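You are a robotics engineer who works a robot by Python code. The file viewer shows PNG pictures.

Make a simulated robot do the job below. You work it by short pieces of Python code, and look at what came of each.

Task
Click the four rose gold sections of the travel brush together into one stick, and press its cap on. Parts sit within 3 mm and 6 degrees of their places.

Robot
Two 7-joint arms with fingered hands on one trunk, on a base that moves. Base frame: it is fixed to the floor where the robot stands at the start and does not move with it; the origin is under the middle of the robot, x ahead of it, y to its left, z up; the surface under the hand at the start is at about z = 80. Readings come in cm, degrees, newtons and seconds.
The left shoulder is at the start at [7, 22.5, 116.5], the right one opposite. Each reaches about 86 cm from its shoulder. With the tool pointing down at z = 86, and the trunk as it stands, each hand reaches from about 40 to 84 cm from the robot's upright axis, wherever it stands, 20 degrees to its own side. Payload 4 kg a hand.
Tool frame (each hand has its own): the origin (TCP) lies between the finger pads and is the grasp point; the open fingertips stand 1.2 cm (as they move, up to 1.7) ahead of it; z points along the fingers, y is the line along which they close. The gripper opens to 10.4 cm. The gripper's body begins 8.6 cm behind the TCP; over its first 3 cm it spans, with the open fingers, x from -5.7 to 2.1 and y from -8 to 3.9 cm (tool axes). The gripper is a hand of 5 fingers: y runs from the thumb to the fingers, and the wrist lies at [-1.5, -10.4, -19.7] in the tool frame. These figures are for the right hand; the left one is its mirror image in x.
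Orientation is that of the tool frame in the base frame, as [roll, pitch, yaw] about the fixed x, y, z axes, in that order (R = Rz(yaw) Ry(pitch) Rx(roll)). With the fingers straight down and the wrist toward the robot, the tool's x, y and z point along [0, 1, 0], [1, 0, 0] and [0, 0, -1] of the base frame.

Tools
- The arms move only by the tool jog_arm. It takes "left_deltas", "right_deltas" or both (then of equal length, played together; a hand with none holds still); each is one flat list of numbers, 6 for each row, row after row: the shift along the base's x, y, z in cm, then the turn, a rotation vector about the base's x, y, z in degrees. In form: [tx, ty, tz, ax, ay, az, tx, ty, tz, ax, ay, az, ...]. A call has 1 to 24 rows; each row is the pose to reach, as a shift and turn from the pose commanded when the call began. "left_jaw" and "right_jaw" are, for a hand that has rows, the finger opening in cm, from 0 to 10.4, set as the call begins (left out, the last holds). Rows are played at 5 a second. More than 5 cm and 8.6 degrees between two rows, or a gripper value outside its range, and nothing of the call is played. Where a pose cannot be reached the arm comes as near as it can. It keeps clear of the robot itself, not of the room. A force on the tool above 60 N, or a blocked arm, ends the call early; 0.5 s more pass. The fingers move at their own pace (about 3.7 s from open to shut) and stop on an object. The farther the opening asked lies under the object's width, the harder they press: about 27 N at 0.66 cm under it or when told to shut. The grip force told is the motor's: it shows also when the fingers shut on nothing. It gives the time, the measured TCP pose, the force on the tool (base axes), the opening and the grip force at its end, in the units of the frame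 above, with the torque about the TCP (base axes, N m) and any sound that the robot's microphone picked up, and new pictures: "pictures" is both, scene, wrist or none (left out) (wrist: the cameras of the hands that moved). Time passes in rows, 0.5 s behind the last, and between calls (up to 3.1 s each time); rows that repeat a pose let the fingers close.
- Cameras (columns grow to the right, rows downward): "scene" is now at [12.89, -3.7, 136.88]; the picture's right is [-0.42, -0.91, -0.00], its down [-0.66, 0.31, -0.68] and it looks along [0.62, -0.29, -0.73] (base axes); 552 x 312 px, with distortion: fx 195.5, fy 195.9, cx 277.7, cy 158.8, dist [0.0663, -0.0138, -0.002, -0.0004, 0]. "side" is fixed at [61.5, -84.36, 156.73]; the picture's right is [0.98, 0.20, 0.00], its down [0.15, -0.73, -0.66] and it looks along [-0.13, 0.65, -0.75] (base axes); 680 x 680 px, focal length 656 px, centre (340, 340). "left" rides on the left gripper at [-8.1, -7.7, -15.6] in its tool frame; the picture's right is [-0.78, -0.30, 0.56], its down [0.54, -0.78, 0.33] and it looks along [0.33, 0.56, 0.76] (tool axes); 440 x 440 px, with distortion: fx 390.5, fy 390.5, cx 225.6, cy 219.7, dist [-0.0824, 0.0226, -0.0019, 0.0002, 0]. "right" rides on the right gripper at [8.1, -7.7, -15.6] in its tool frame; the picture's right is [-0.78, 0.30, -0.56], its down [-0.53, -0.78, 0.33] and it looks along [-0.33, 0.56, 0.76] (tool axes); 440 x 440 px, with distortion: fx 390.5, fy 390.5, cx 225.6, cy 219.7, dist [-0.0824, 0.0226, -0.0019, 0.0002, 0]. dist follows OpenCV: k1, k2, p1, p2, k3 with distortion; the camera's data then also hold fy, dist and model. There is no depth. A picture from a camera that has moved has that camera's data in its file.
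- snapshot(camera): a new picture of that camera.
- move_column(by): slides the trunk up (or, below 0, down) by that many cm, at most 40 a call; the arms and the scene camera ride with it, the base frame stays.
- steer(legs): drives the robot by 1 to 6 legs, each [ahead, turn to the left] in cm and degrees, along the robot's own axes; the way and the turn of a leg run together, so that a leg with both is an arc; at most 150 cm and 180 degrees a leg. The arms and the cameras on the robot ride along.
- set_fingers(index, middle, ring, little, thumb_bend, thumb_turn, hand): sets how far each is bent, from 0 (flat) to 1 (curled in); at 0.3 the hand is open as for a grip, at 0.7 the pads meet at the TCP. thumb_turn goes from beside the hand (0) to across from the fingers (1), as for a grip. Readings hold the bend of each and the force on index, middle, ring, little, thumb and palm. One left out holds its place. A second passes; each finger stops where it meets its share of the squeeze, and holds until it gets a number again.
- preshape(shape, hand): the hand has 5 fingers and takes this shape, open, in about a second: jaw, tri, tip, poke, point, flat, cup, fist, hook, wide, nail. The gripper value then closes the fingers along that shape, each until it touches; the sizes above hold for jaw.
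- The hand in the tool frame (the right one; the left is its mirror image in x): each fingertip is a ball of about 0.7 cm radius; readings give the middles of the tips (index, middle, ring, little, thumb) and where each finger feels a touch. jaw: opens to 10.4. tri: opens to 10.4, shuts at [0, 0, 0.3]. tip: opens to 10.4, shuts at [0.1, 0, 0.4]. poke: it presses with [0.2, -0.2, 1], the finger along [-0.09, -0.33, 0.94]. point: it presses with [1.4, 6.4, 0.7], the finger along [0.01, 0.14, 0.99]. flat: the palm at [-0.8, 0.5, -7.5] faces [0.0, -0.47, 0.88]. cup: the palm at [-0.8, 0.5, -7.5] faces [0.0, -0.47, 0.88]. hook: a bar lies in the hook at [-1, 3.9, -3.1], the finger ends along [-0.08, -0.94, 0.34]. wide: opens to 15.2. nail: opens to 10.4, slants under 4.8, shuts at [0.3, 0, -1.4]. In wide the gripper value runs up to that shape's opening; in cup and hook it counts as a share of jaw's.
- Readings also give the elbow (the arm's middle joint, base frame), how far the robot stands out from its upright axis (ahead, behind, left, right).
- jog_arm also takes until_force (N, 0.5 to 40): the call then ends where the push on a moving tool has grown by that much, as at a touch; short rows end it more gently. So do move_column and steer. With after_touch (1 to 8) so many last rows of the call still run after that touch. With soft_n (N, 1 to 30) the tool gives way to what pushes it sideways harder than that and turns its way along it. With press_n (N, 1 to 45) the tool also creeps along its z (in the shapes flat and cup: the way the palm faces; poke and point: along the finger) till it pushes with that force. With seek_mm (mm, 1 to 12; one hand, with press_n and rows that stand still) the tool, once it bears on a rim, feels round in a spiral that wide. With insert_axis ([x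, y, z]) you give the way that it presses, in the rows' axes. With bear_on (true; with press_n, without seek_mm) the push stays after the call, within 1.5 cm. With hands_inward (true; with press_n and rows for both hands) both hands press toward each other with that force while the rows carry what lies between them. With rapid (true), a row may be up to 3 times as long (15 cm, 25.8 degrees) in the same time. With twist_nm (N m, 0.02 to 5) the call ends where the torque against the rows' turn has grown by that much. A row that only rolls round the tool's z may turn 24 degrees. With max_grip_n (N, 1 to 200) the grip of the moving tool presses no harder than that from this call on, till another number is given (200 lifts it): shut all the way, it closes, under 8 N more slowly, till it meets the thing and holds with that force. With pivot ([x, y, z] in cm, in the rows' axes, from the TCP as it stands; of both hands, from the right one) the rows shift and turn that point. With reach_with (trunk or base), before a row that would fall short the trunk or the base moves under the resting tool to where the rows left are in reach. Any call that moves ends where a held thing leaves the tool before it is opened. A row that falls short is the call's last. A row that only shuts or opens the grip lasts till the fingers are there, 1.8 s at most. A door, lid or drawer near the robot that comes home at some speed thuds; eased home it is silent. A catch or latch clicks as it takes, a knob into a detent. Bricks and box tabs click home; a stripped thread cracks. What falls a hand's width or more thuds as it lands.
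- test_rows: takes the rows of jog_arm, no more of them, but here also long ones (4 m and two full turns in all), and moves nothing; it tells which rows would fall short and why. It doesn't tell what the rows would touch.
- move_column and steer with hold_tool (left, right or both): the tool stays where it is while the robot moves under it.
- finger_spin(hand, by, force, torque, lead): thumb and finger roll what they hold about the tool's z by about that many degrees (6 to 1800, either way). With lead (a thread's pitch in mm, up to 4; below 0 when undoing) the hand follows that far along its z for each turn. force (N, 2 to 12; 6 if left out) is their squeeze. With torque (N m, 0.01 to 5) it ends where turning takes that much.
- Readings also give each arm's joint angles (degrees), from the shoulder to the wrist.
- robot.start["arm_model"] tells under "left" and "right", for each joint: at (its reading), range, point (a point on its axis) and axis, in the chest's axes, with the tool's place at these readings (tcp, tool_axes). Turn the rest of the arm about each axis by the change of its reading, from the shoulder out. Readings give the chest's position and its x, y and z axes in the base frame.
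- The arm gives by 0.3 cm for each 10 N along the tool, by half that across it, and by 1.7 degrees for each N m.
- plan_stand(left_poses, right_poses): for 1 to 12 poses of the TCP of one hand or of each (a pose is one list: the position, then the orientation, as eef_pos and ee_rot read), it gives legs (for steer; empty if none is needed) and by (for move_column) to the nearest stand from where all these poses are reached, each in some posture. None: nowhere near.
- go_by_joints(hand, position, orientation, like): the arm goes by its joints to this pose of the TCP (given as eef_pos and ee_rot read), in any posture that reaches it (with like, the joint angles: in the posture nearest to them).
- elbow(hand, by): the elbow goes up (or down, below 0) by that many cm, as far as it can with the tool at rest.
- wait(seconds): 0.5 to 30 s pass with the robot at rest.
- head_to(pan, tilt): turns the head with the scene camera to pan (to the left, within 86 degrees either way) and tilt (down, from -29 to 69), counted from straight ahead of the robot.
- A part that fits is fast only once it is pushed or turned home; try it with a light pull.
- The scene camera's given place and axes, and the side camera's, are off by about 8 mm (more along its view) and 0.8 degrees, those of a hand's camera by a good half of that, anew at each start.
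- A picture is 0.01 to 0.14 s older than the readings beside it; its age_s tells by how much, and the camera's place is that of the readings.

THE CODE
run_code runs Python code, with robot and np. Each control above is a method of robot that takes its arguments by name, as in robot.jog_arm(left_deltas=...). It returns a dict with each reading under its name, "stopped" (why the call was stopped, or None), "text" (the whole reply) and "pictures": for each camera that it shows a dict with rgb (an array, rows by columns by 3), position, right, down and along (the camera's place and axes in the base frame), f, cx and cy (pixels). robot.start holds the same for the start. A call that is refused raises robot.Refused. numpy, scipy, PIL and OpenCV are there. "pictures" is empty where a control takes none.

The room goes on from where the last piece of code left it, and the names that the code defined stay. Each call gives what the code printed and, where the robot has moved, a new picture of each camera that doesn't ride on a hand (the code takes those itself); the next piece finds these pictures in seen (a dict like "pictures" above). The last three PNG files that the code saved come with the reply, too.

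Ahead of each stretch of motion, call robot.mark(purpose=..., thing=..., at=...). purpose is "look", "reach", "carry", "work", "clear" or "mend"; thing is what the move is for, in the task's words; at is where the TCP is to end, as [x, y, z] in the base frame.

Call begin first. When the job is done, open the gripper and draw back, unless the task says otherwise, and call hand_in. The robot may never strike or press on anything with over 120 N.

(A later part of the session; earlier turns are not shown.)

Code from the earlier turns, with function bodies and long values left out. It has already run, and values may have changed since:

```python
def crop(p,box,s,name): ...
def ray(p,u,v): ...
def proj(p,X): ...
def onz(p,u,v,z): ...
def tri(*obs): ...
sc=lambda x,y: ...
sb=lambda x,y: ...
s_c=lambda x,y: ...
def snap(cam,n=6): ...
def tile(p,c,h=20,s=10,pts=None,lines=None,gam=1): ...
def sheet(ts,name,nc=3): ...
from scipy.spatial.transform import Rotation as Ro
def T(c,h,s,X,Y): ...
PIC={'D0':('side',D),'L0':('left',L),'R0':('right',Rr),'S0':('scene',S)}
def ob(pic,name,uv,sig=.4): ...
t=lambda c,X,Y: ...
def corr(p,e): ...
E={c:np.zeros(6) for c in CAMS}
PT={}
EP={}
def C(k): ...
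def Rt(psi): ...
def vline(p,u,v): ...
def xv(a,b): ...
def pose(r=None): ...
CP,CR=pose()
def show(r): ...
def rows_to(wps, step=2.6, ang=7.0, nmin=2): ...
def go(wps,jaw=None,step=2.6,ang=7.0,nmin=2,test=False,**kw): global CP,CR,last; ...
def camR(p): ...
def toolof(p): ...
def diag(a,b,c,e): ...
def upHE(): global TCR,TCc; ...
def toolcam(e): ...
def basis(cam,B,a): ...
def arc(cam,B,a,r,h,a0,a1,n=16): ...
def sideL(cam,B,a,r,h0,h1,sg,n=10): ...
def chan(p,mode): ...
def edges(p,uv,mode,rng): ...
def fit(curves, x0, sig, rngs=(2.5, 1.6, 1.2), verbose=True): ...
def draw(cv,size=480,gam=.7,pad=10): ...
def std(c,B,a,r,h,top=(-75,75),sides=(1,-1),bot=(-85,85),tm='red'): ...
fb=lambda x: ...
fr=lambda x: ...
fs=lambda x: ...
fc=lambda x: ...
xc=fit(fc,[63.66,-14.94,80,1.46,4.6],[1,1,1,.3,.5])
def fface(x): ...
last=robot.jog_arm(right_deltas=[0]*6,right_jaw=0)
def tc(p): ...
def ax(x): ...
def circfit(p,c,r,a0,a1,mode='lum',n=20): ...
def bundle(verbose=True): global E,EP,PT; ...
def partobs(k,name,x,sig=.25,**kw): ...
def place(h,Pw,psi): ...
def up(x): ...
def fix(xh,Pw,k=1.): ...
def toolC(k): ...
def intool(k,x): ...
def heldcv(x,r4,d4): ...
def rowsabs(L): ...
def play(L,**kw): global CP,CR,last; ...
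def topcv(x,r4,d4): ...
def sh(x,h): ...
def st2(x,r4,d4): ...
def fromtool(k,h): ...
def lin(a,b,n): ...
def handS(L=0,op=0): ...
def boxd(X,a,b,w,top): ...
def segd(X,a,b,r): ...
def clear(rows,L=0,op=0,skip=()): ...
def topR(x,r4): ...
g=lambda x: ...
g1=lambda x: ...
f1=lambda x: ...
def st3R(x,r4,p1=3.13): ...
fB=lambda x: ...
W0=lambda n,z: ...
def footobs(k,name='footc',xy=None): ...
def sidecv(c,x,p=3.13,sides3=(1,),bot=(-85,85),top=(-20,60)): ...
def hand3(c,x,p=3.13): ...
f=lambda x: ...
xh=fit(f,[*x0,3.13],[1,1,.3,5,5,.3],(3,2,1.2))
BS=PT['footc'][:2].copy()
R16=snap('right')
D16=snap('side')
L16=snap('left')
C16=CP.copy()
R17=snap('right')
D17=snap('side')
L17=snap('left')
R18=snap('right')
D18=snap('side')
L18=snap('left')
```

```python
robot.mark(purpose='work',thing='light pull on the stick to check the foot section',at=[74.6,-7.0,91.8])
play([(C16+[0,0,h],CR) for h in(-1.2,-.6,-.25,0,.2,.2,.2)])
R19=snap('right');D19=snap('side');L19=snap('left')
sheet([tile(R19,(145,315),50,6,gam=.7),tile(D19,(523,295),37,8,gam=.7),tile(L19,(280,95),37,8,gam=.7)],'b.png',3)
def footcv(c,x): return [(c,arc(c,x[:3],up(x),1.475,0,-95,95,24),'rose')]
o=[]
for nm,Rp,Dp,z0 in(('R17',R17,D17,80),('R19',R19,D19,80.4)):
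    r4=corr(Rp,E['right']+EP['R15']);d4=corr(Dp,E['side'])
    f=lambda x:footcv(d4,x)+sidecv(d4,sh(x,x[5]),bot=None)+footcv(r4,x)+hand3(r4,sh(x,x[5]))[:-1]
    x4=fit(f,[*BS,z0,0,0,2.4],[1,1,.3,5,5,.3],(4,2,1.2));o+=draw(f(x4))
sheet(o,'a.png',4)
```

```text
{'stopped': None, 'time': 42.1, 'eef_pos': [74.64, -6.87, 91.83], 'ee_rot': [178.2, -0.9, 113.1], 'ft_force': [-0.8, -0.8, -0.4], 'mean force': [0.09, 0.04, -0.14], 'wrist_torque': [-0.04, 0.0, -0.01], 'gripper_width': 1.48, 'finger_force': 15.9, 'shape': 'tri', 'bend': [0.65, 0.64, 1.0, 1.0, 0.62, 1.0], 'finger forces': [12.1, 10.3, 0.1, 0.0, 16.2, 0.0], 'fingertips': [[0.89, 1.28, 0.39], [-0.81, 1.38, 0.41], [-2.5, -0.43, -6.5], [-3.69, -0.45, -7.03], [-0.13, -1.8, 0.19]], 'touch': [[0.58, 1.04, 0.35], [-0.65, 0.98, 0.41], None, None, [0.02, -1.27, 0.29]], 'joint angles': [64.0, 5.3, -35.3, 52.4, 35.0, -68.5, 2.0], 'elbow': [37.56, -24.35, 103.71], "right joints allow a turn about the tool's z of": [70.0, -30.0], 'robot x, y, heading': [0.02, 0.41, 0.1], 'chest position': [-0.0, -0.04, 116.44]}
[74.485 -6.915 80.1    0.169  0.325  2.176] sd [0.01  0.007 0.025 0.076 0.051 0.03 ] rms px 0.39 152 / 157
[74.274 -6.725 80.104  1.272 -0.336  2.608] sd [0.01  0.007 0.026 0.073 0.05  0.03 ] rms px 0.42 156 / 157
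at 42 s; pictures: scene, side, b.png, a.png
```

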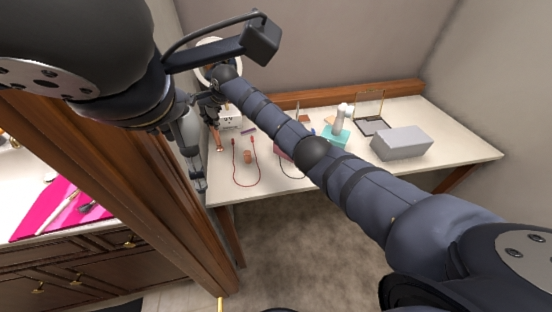

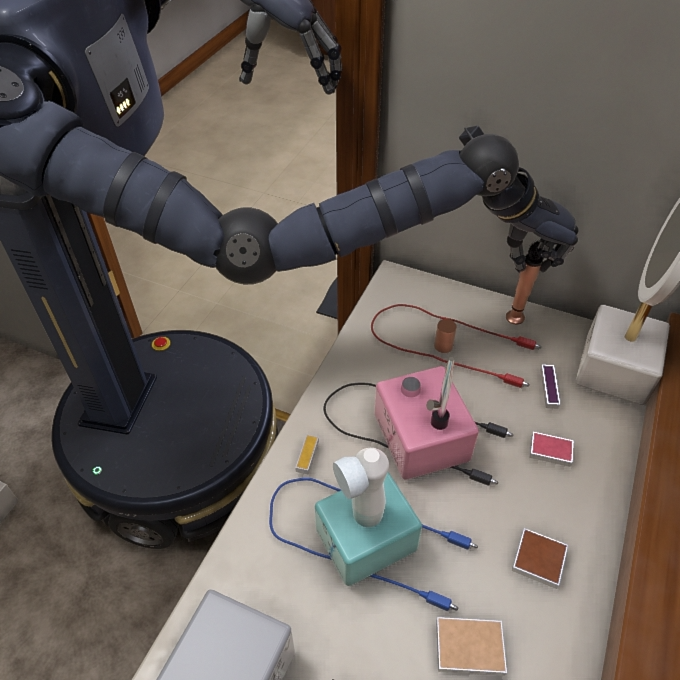

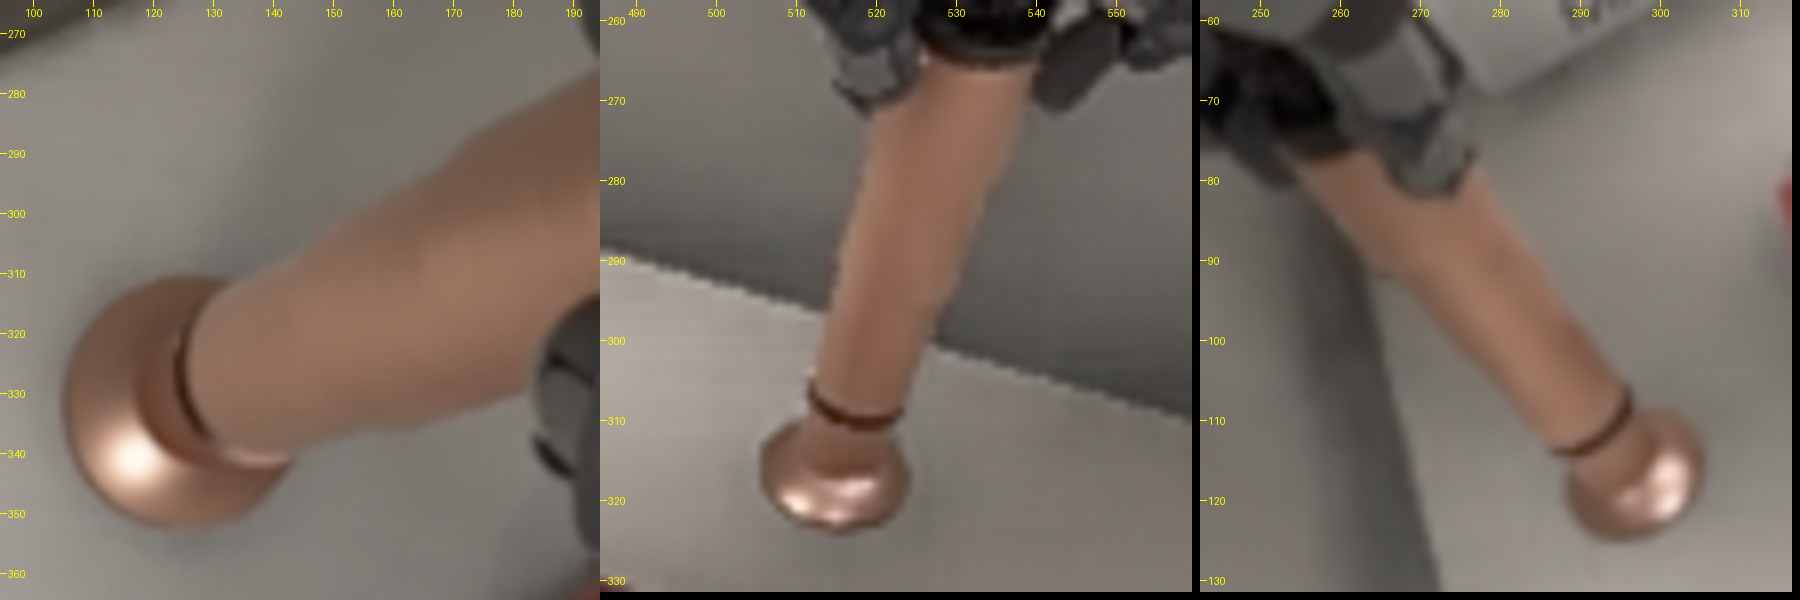

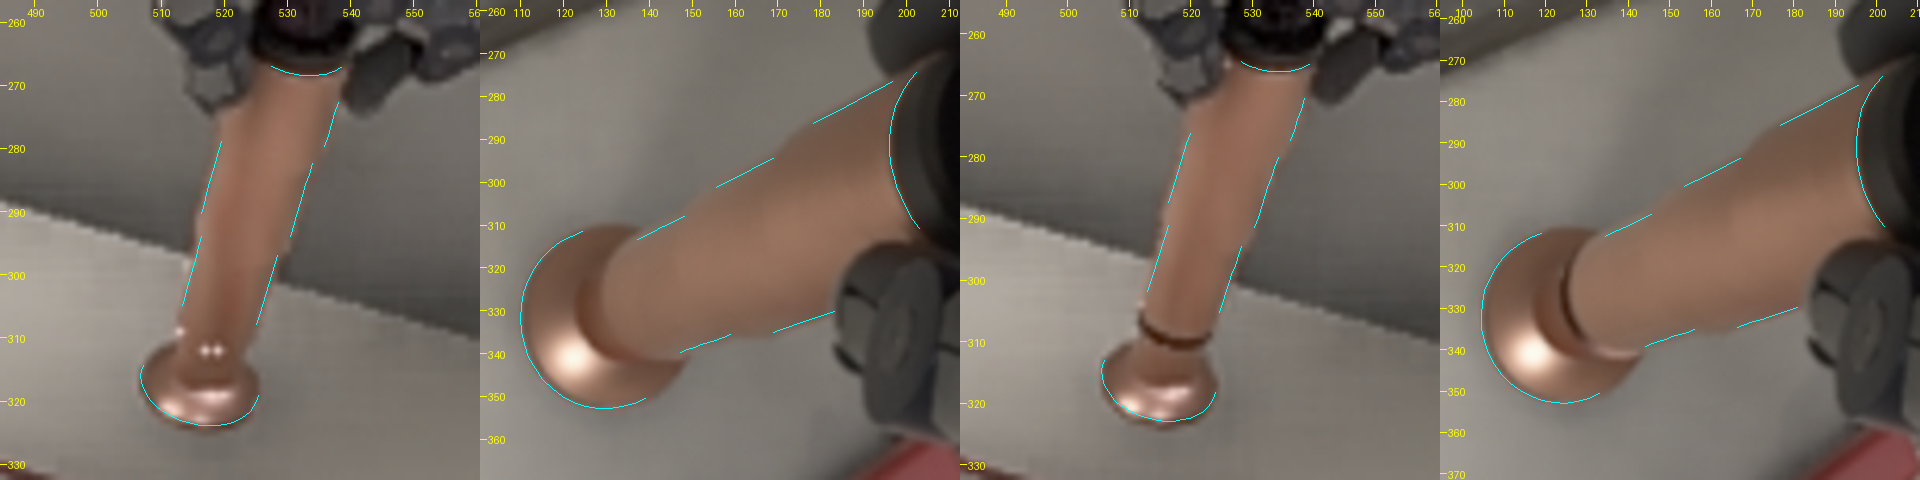

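```python
robot.mark(purpose='mend',thing='lift the three sections clear of the foot section to press again',at=[74.6,-7.0,94.0])
play([(CP+[0,0,h],CR) for h in(.35,.9,1.7,2.3)])
R20=snap('right');D20=snap('side');L20=snap('left')
PIC['R20']=('right',R20);PIC['L20']=('left',L20);PIC['D20']=('side',D20)
def dotobs(k):
    I=PIC[k][1]['rgbf'].mean(2);u,v=proj(C(k),PT['dot'])[0].round().astype(int);w=I[v-4:v+5,u-4:u+5];w=np.clip(np.median(w)*.85-w,0,None);yy,xx=np.mgrid[v-4:v+5,u-4:u+5];q=((w*xx).sum()/w.sum(),(w*yy).sum()/w.sum());print('dot',np.round(q,2));ob(k,'dot',q,.3)
for k in('R20','L20','D20'):footobs(k,'footc2',[74.27,-6.75])
dotobs('L20');partobs('L20','cap',xc,top=(95,265),tm='rose')
bundle(False);print(PT['footc2'],EP['R20'],EP['L20'])
r4=C('R20');d4=C('D20');l4=C('L20')
f=lambda x:hand3(r4,x,x[5])+sidecv(d4,x,x[5])+sidecv(l4,x,x[5],(-1,),top=(-70,-10))
xh=fit(f,[74.33,-6.75,85.0,1.2,-.3,3.13],[1,1,.3,5,5,.3],(3,2,1.2));h3=intool('R20',xh);print(h3,'offset',xh[:3]-PT['footc2'],toolC('R20')[0],CP)
sheet(draw(f(xh),600,pad=25),'a.png',3)
```

```text
{'stopped': None, 'time': 43.4, 'eef_pos': [74.58, -6.85, 94.16], 'ee_rot': [178.1, -0.9, 113.1], 'ft_force': [-0.1, 0.8, 0.9], 'wrist_torque': [0.01, -0.01, 0.03], 'gripper_width': 1.47, 'finger_force': 16.1, 'shape': 'tri', 'bend': [0.65, 0.64, 1.0, 1.0, 0.61, 1.0], 'finger forces': [12.1, 10.0, 0.0, 0.0, 16.0, 0.0], 'fingertips': [[0.89, 1.28, 0.39], [-0.81, 1.38, 0.41], [-2.5, -0.43, -6.5], [-3.69, -0.45, -7.03], [-0.03, -1.75, 0.33]], 'touch': [[0.62, 0.98, 0.37], [-0.56, 0.96, 0.41], None, None, [-0.02, -1.28, 0.31]], 'joint angles': [65.8, 5.3, -34.9, 53.3, 35.3, -71.0, 2.5], 'elbow': [37.39, -24.3, 104.52], "right joints allow a turn about the tool's z of": [70.0, -40.0], 'robot x, y, heading': [0.02, 0.41, 0.1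], 'chest position': [-0.0, -0.04, 116.44]}
[74.209 -6.795] sd [0.007 0.008] rms px 0.34 30 / 30
[74.046 -6.814] sd [0.035 0.016] rms px 0.41 28 / 30
[74.317 -6.679] sd [0.018 0.042] rms px 0.44 30 / 30
dot [297.1   40.46]
[ 63.331 -15.124] sd [0.016 0.008] rms px 0.28 52 / 52
[74.24822256 -6.77850361 80.07684406] [ 0.01896401 -0.02261313  0.01226586  0.03985604  0.03402851  0.0010733 ] [-0.01549292 -0.01634728 -0.01262562  0.06296999 -0.06684801 -0.0370383 ]
[74.217 -6.629 85.061  1.3   -0.927  3.126] sd [0.009 0.007 0.02  0.095 0.06  0.013] rms px 0.3 210 / 210
[ 0.09953958 -0.56168795  8.95461301  0.43477794 -2.74322592] offset [-0.03084948  0.14966808  4.98373994] [74.55510747 -6.75086811 94.02615923] [74.57361485 -6.94354085 94.08194259]
at 43 s; pictures: scene, side, a.png
```

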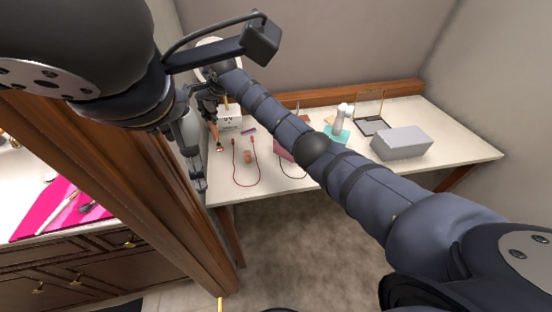

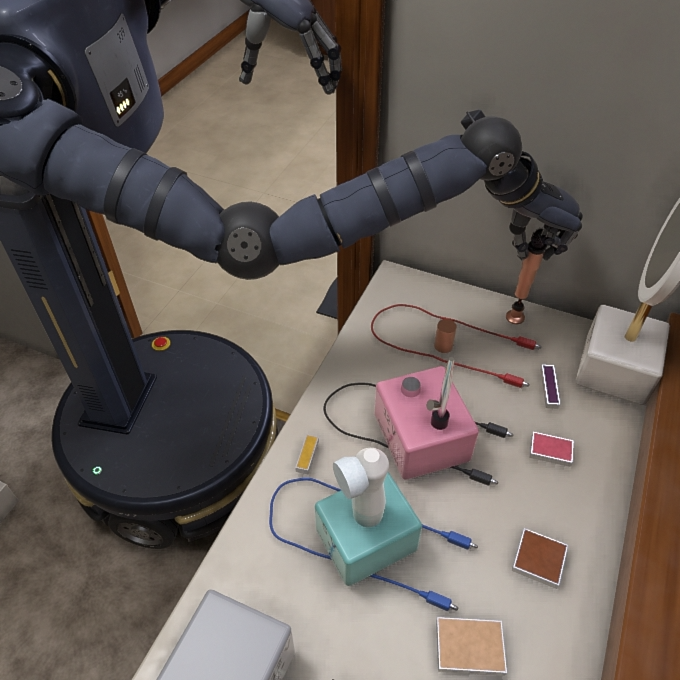

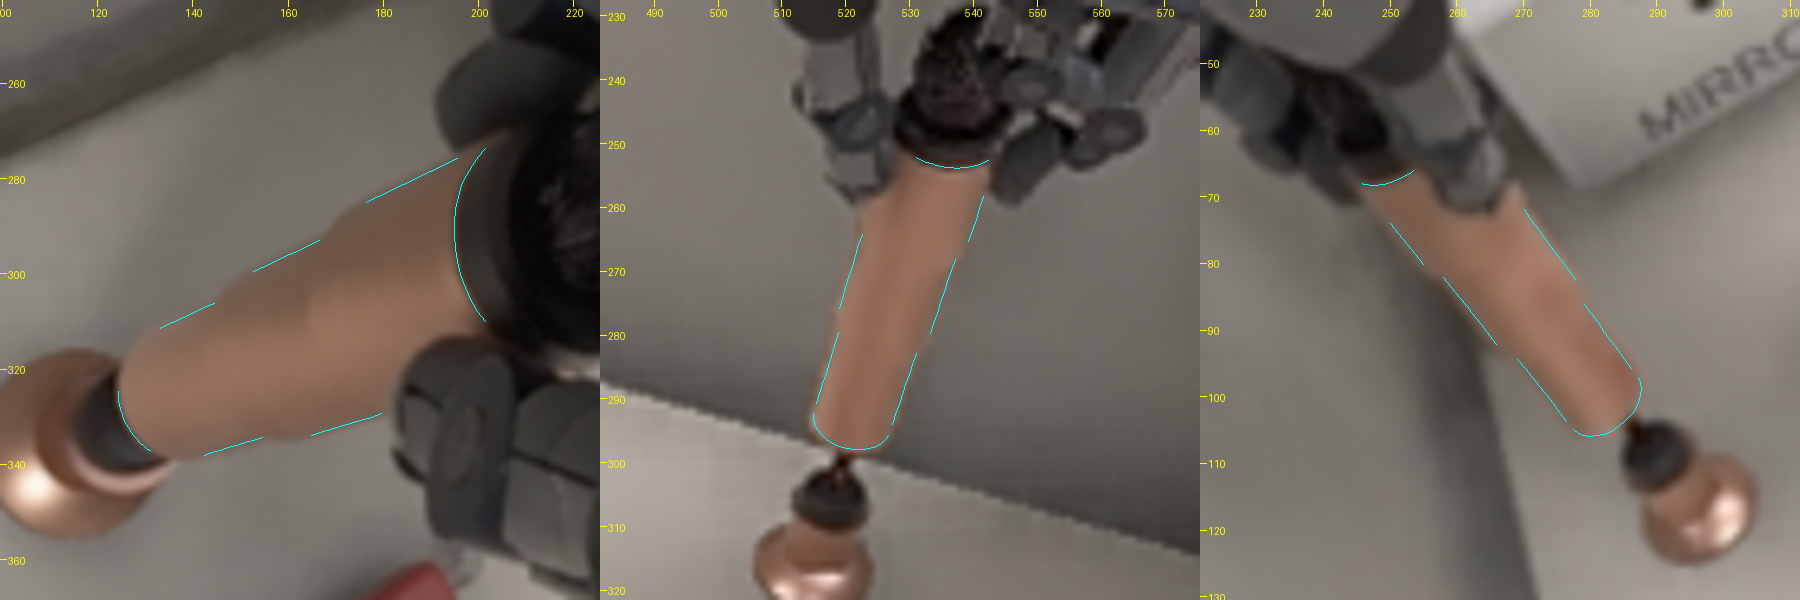

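```python
BS=PT['footc2'][:2].copy()
robot.mark(purpose='work',thing='click the three sections onto the foot section',at=[74.4,-6.8,91.3])
play([fix(xh,[*BS,z],1.) for z in (84.75,84.3,83.9,83.55,83.25,83.0,82.75,82.55)],until_force=4)
R21=snap('right');D21=snap('side');L21=snap('left')
sheet([tile(R21,(145,315),50,6,gam=.7),tile(D21,(523,295),37,8,gam=.7),tile(L21,(280,95),37,8,gam=.7)],'b.png',3)
def meas4(Rp,Dp,z0=80.05,g0=2.4):
    r4=corr(Rp,E['right']+EP['R20']);d4=corr(Dp,E['side'])
    f=lambda x:footcv(d4,x)+sidecv(d4,sh(x,x[5]),bot=None)+footcv(r4,x)+hand3(r4,sh(x,x[5]))[:-1]
    return fit(f,[*BS,z0,0,0,g0],[1,1,.3,5,5,.3],(4,2,1.2))
x4=meas4(R21,D21)
C21=CP.copy()
if last['stopped'] is None and x4[5]<2.7:
    play([(CP+[0,0,-.1*(i+1)],CR) for i in range(14)],until_force=15)
    R22=snap('right');D22=snap('side');L22=snap('left')
    sheet([tile(R22,(145,315),50,6,gam=.7),tile(D22,(523,295),37,8,gam=.7),tile(L22,(280,95),37,8,gam=.7)],'c.png',3)
    x4=meas4(R22,D22)
```

```text
{'stopped': None, 'time': 45.3, 'eef_pos': [74.46, -6.81, 91.57], 'ee_rot': [177.5, 0.6, 113.0], 'ft_force': [0.1, 0.7, -0.5], 'wrist_torque': [-0.01, -0.03, 0.01], 'gripper_width': 1.56, 'finger_force': 16.3, 'shape': 'tri', 'bend': [0.64, 0.65, 1.0, 1.0, 0.61, 1.0], 'finger forces': [10.9, 9.8, 0.0, 0.1, 16.6, 0.1], 'fingertips': [[0.9, 1.44, 0.42], [-0.81, 1.38, 0.41], [-2.5, -0.43, -6.5], [-3.69, -0.45, -7.03], [0.14, -1.77, 0.24]], 'touch': [[0.66, 0.99, 0.41], [-0.58, 1.04, 0.4], None, None, [0.08, -1.31, 0.31]], 'joint angles': [63.4, 6.3, -37.5, 54.7, 34.7, -67.9, 3.7], 'elbow': [37.15, -24.86, 103.29], "right joints allow a turn about the tool's z of": [70.0, -40.0], 'robot x, y, heading': [0.02, 0.41, 0.1], 'chest position': [-0.0, -0.04, 116.46]}
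[74.212 -7.023 80.104 -0.459  0.868  2.584] sd [0.009 0.007 0.023 0.068 0.047 0.027] rms px 0.33 149 / 157
{'stopped': None, 'time': 48.5, 'eef_pos': [74.43, -6.92, 91.2], 'ee_rot': [177.0, 0.6, 113.1], 'ft_force': [0.1, -0.2, 13.3], 'wrist_torque': [0.06, 0.03, -0.04], 'gripper_width': 1.55, 'finger_force': 15.8, 'shape': 'tri', 'bend': [0.64, 0.65, 1.0, 1.0, 0.61, 1.0], 'finger forces': [11.5, 11.0, 0.0, 0.0, 18.9, 0.0], 'fingertips': [[0.9, 1.44, 0.42], [-1.0, 1.37, 0.3], [-2.5, -0.43, -6.5], [-3.69, -0.45, -7.03], [0.14, -1.77, 0.24]], 'touch': [[0.74, 0.94, 0.36], [-0.62, 1.06, 0.34], None, None, [0.11, -1.3, 0.32]], 'joint angles': [62.8, 6.4, -37.4, 54.5, 34.5, -66.7, 3.3], 'elbow': [37.06, -25.13, 102.75], "right joints allow a turn about the tool's z of": [70.0, -40.0], 'robot x, y, heading': [0.02, 0.41, 0.1], 'chest position': [-0.17, -0.13, 116.55]}
[74.234 -6.913 80.423  0.233  0.041  2.003] sd [0.012 0.007 0.036 0.091 0.051 0.041] rms px 0.36 145 / 157
at 48 s; pictures: scene, side, b.png, c.png
```

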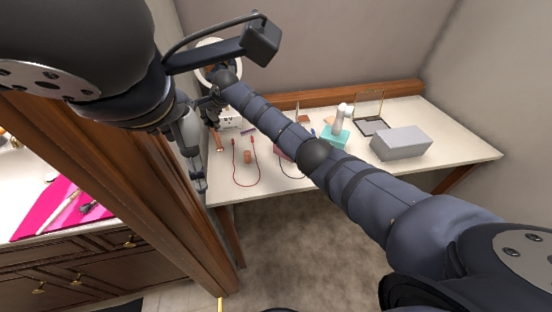

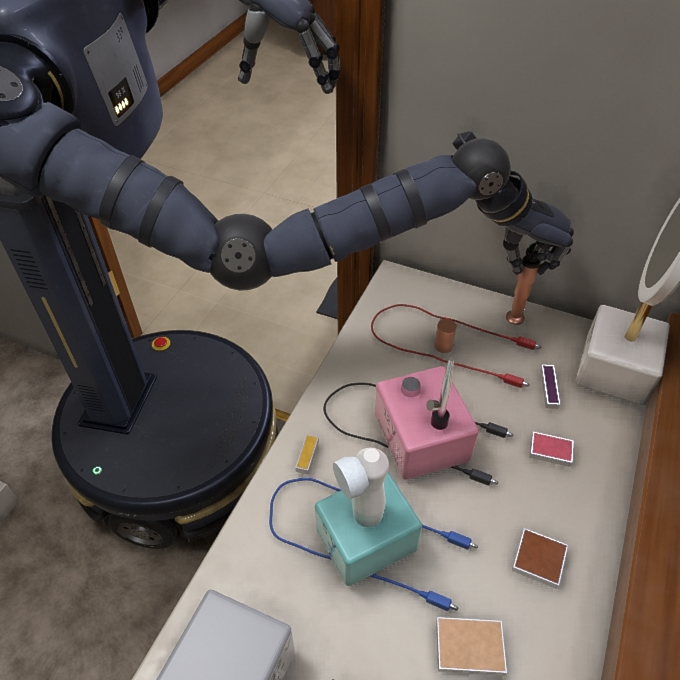

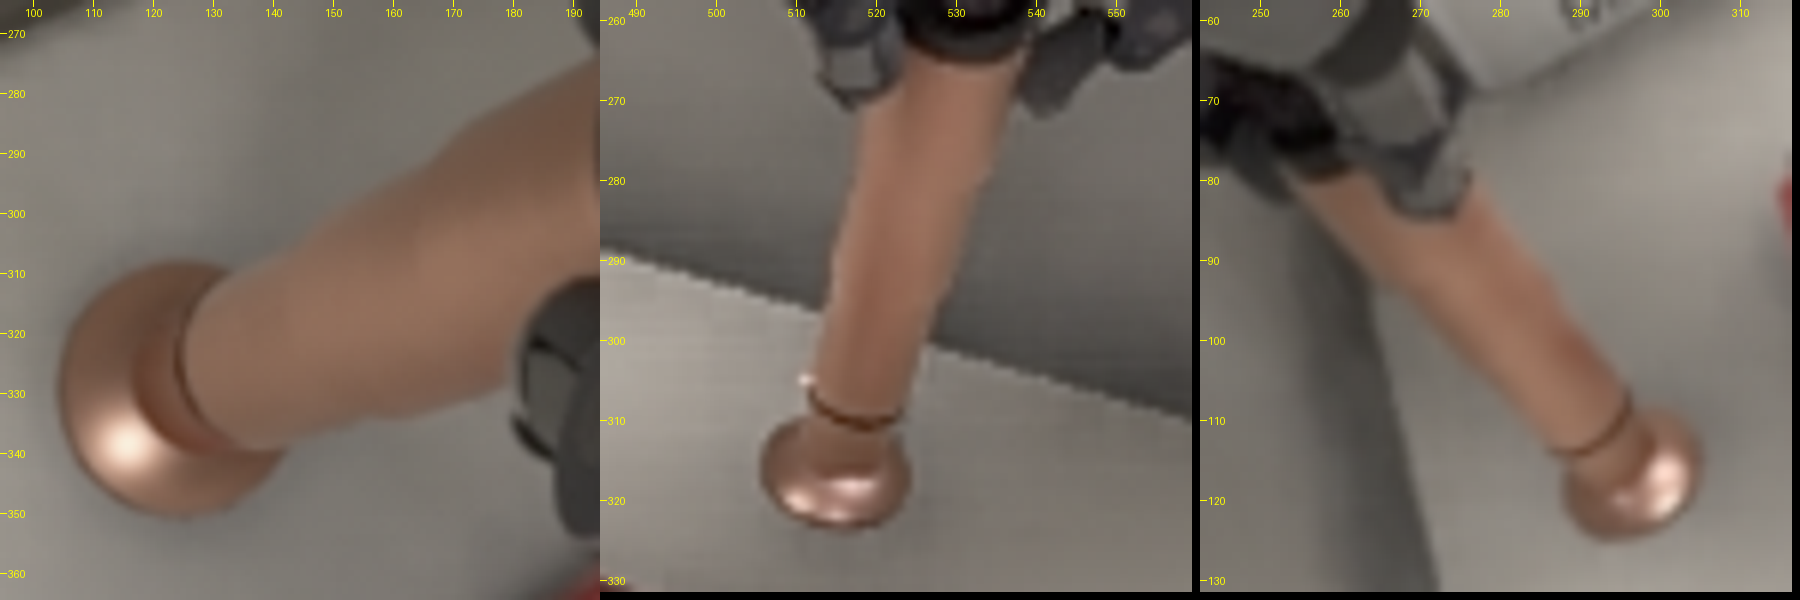

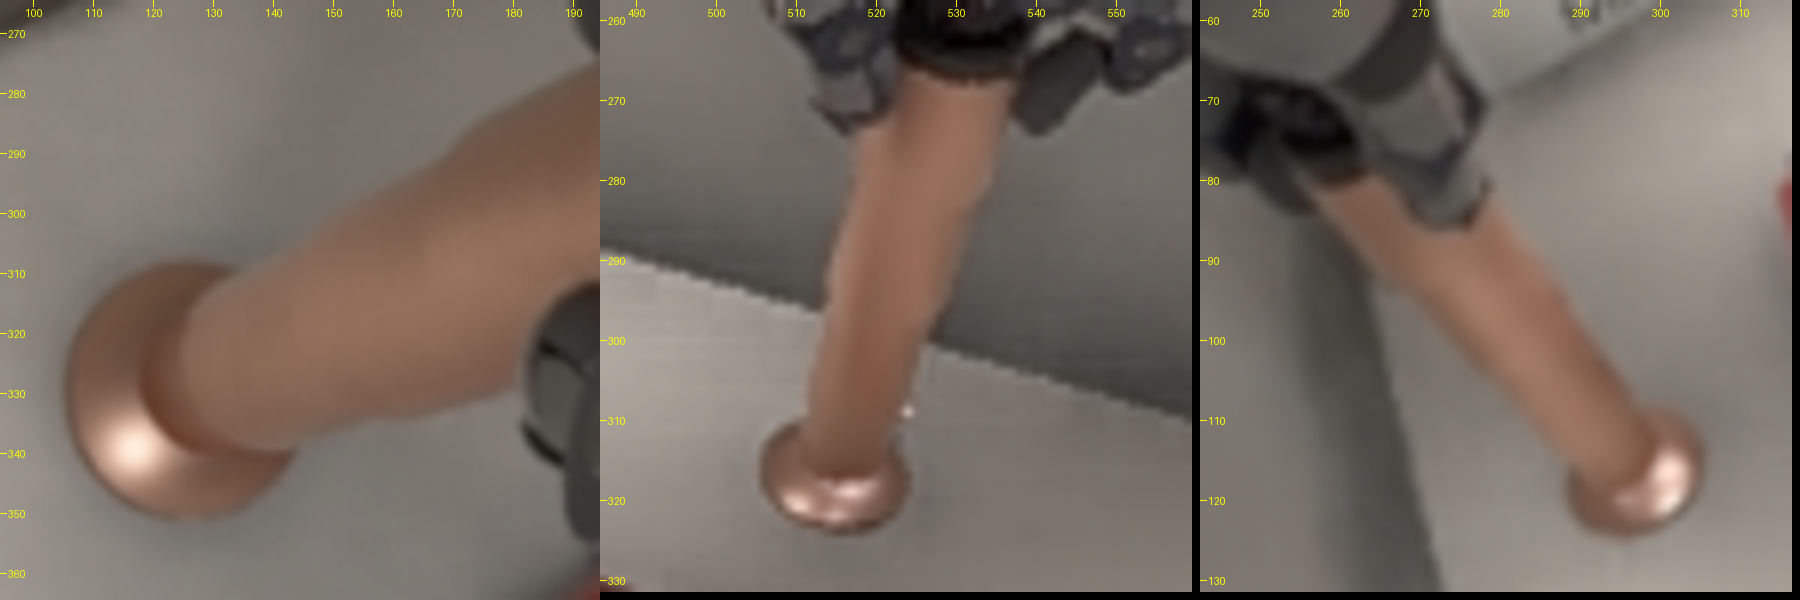

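```python
play([(CP+[.012*(i+1),.004*(i+1),-.15*(i+1)],CR) for i in range(8)],until_force=14,max_grip_n=20)
R23=snap('right');D23=snap('side');L23=snap('left')
sheet([tile(R23,(165,305),60,5,gam=.7),tile(D23,(523,295),37,8,gam=.7),tile(L23,(280,95),37,8,gam=.7)],'c.png',3)
x4=meas4(R23,D23,80.0,2.3)
```

```text
{'stopped': None, 'time': 50.4, 'eef_pos': [74.4, -6.78, 90.82], 'ee_rot': [176.3, 0.7, 113.2], 'ft_force': [-0.7, -1.5, 22.8], 'wrist_torque': [-0.01, -0.02, -0.02], 'gripper_width': 1.57, 'finger_force': 20.6, 'shape': 'tri', 'bend': [0.65, 0.66, 1.0, 1.0, 0.62, 1.0], 'finger forces': [11.6, 13.3, 0.1, 0.1, 23.9, 0.0], 'fingertips': [[0.84, 1.33, 0.36], [-0.93, 1.39, 0.33], [-2.5, -0.43, -6.5], [-3.69, -0.45, -7.03], [-0.16, -1.79, 0.24]], 'touch': [[0.71, 0.99, 0.43], [-0.8, 0.99, 0.24], None, None, [-0.06, -1.31, 0.33]], 'joint angles': [62.5, 6.1, -37.4, 53.8, 34.3, -65.6, 3.0], 'elbow': [36.94, -24.73, 102.7], "right joints allow a turn about the tool's z of": [70.0, -40.0], 'robot x, y, heading': [0.02, 0.41, 0.1], 'chest position': [-0.27, 0.06, 116.49]}
[74.255 -6.924 80.281  0.695  0.563  2.113] sd [0.01  0.006 0.024 0.079 0.046 0.03 ] rms px 0.32 151 / 157
at 50 s; pictures: scene, side, c.png
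```

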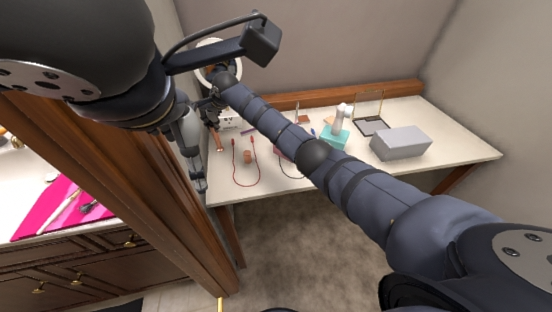

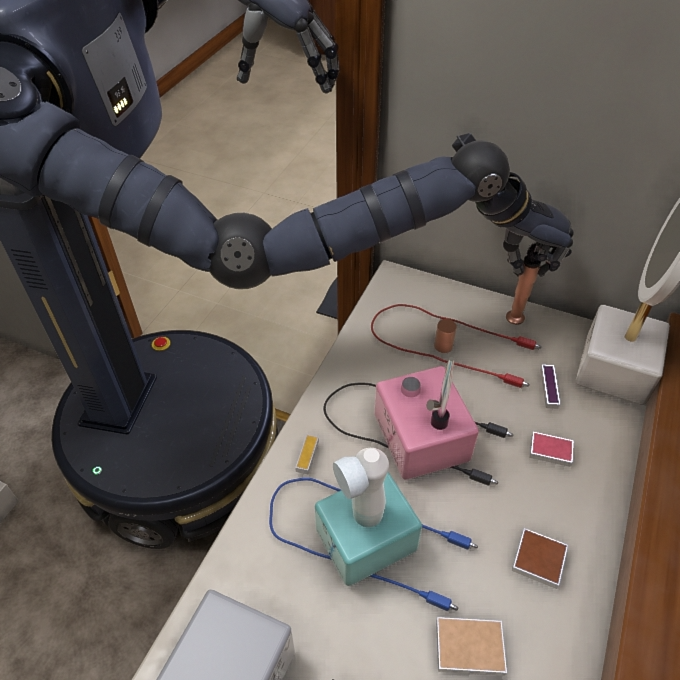

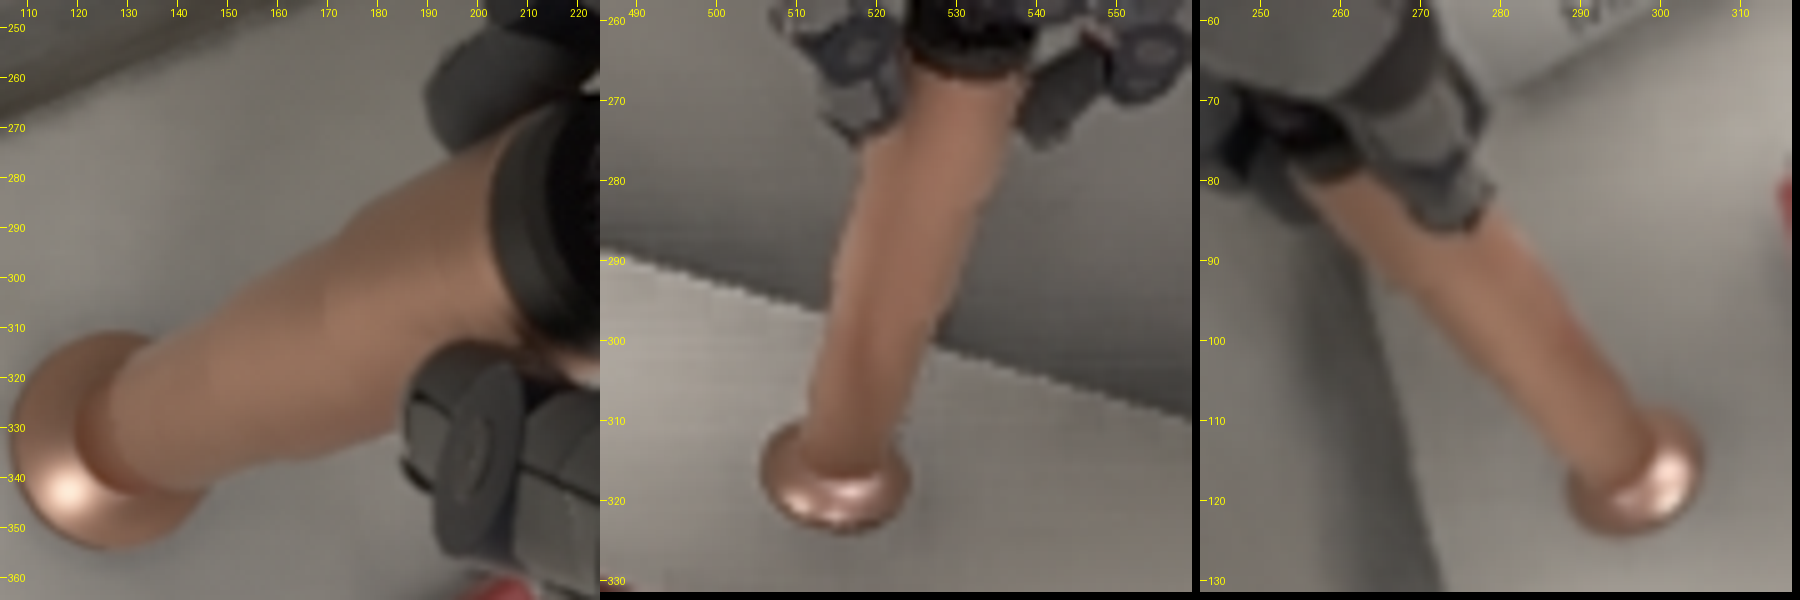

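```python
robot.mark(purpose='work',thing='light pull on the stick to check the foot section',at=[74.4,-6.8,91.6])
play([(C21+[0,0,h],CR) for h in(-1.9,-1.2,-.7,-.35,0,0)],max_grip_n=16)
R24=snap('right');D24=snap('side');L24=snap('left')
sheet([tile(R24,(165,305),60,5,gam=.7),tile(D24,(523,295),37,8,gam=.7),tile(L24,(280,95),37,8,gam=.7)],'c.png',3)
x4=meas4(R24,D24,80.1,2.6)
```

```text
{'stopped': None, 'time': 51.7, 'eef_pos': [74.58, -6.76, 91.5], 'ee_rot': [177.6, 0.5, 113.1], 'ft_force': [-0.2, -0.5, -0.3], 'wrist_torque': [0.0, -0.02, 0.01], 'gripper_width': 1.49, 'finger_force': 16.3, 'shape': 'tri', 'bend': [0.65, 0.66, 1.0, 1.0, 0.62, 1.0], 'finger forces': [10.0, 9.6, 0.0, 0.0, 15.9, 0.0], 'fingertips': [[0.84, 1.33, 0.36], [-1.08, 1.27, 0.33], [-2.5, -0.43, -6.5], [-3.69, -0.45, -7.03], [0.02, -1.82, 0.32]], 'touch': [[0.67, 0.88, 0.38], [-0.8, 0.94, 0.28], None, None, [-0.04, -1.21, 0.25]], 'joint angles': [63.5, 6.1, -37.2, 54.2, 34.5, -67.8, 3.3], 'elbow': [37.17, -24.98, 103.25], "right joints allow a turn about the tool's z of": [70.0, -40.0], 'robot x, y, heading': [0.02, 0.41, 0.1], 'chest position': [-0.03, 0.06, 116.54]}
[74.343 -7.056 80.25  -0.313  0.815  2.499] sd [0.01  0.007 0.024 0.102 0.06  0.03 ] rms px 0.36 139 / 157
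at 52 s; pictures: scene, side, c.png
```

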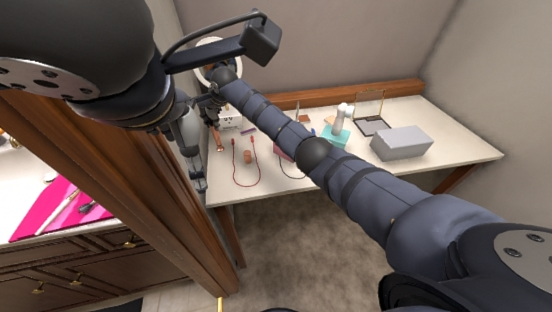

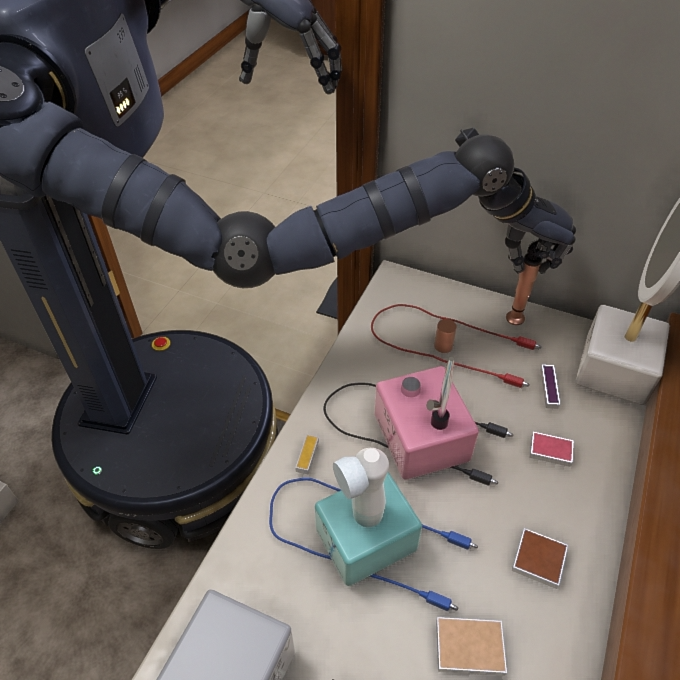

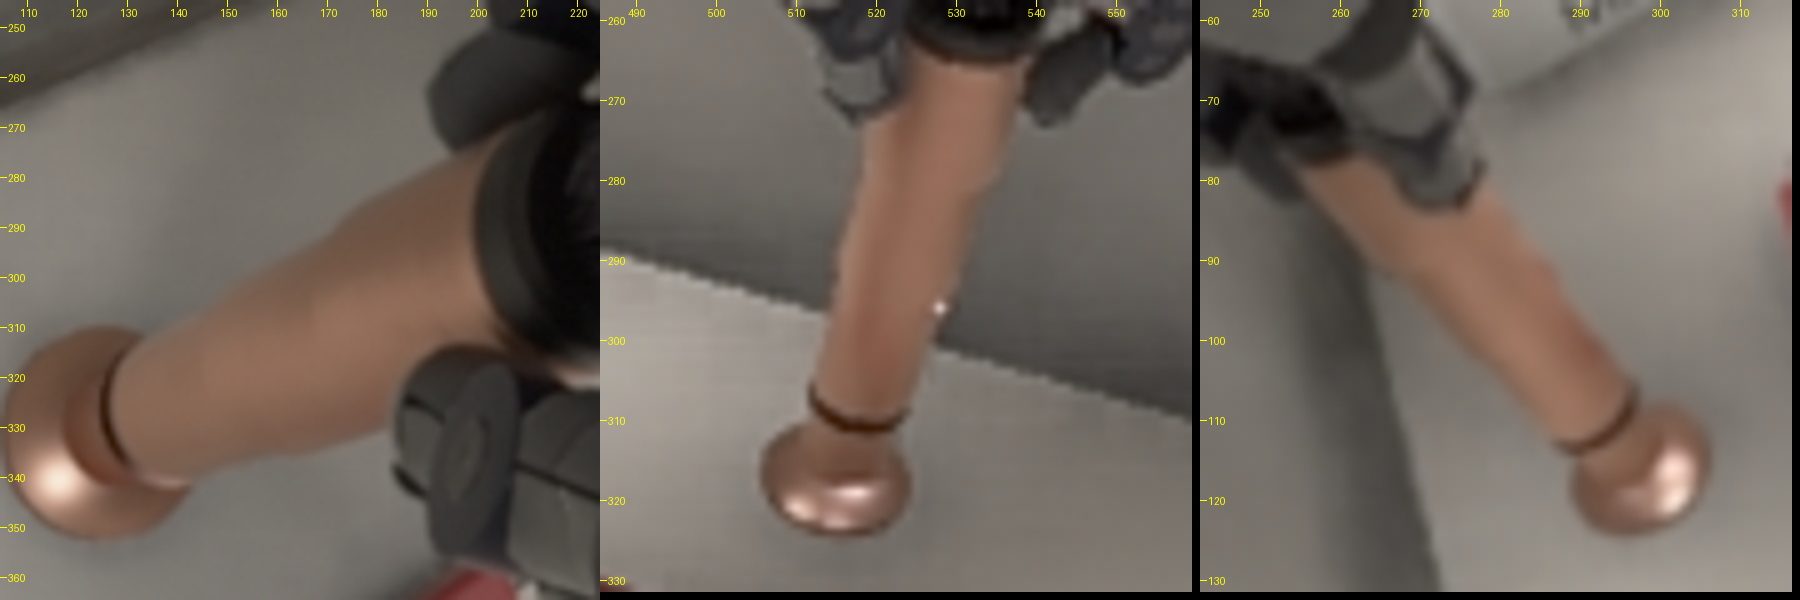

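```python
robot.mark(purpose='mend',thing='lift the three sections clear of the foot section to press again',at=[74.4,-6.8,96.5])
Rz=lambda a:Ro.from_rotvec([0,0,a],degrees=True)
piv=np.r_[74.3,-6.95,CP[2]]
Ls=[(piv+Rz(a).apply(CP-piv)+[0,0,h],Rz(a)*CR) for h,a in((.4,0),(1.1,0),(2.2,2.5),(3.4,5.5),(4.5,8),(5,9))]
clear(np.array(rowsabs(Ls)).reshape(-1,6),9)
play(Ls)
def hover(n,xy,x0):
    global r4,d4,l4
    Rp=snap('right');Dp=snap('side');Lp=snap('left');ks=[c+str(n) for c in'RLD'];nm='footc%d'%n
    PIC[ks[0]]=('right',Rp);PIC[ks[1]]=('left',Lp);PIC[ks[2]]=('side',Dp)
    for k in ks:footobs(k,nm,xy)
    dotobs(ks[1]);partobs(ks[1],'cap',xc,top=(95,265),tm='rose')
    bundle(False);print(PT[nm],EP[ks[0]],EP[ks[1]])
    r4,l4,d4=[C(k) for k in ks]
    f=lambda x:hand3(r4,x,x[5])+sidecv(d4,x,x[5])+sidecv(l4,x,x[5],(-1,),top=(-70,-10))
    xh=fit(f,[*x0,3.13],[1,1,.3,5,5,.3],(4,2,1.2));print(intool(ks[0],xh),'offset',xh[:3]-PT[nm],toolC(ks[0])[0],CP)
    sheet(draw(f(xh),600,pad=35),'a.png',3);return xh,PT[nm][:2].copy()
xh,BS=hover(25,[74.32,-6.95],[74.33,-7.0,87.7,0,.5])
sheet([tile(PIC['R25'][1],(115,335),30,14,gam=.6),tile(PIC['D25'][1],(518,310),20,21,gam=.6)],'b.png')
```

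```text
{'teal': 34.1, 'gray': 52.4, 'pink': 18.4, 'face': 32.6, 'air': 19.6, 'wall': 0.8, 'mirror': 7.6, 'cap': 11.1, 'lid': 53.8}
{'stopped': None, 'time': 53.3, 'eef_pos': [74.48, -6.89, 96.53], 'ee_rot': [177.5, 0.6, 121.8], 'ft_force': [0.0, 1.0, -0.8], 'wrist_torque': [-0.01, 0.01, 0.02], 'gripper_width': 1.48, 'finger_force': 15.5, 'shape': 'tri', 'bend': [0.64, 0.65, 1.0, 1.0, 0.62, 1.0], 'finger forces': [9.3, 10.4, 0.1, 0.1, 15.4, 0.1], 'fingertips': [[0.84, 1.33, 0.36], [-0.92, 1.41, 0.46], [-2.5, -0.43, -6.5], [-3.69, -0.45, -7.03], [-0.09, -1.77, 0.33]], 'touch': [[0.71, 0.96, 0.39], [-0.66, 1.0, 0.42], None, None, [0.0, -1.21, 0.29]], 'joint angles': [68.4, 6.5, -35.0, 52.9, 41.9, -72.3, -7.3], 'elbow': [38.03, -25.01, 105.84], "right joints allow a turn about the tool's z of": [90.0, -30.0], 'robot x, y, heading': [0.02, 0.41, 0.1], 'chest position': [-0.03, 0.06, 116.54]}
[74.268 -7.187] sd [0.007 0.007] rms px 0.29 30 / 30
[74.272 -6.859] sd [0.037 0.018] rms px 0.42 27 / 30
[74.282 -6.925] sd [0.017 0.041] rms px 0.44 30 / 30
dot [297.1   40.52]
[ 63.495 -15.03 ] sd [0.016 0.009] rms px 0.31 52 / 52
[74.24909542 -7.03914464 80.09545214] [-0.03048837 -0.05810906  0.00841395  0.09702322 -0.04439941  0.04489683] [ 0.01209508 -0.00937413 -0.00596679  0.06135978  0.03841521  0.01004347]
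[74.059 -7.028 87.783  1.101  0.614  3.117] sd [0.01  0.006 0.023 0.099 0.064 0.013] rms px 0.29 195 / 210
[ 0.13190808 -0.69299419  8.57904874  0.56194974 -3.71841424] offset [-0.18959755  0.01098187  7.68727815] [74.36478226 -6.90505797 96.38443736] [74.39799158 -6.93169922 96.58102719]
at 53 s; pictures: scene, side, a.png, b.png
```

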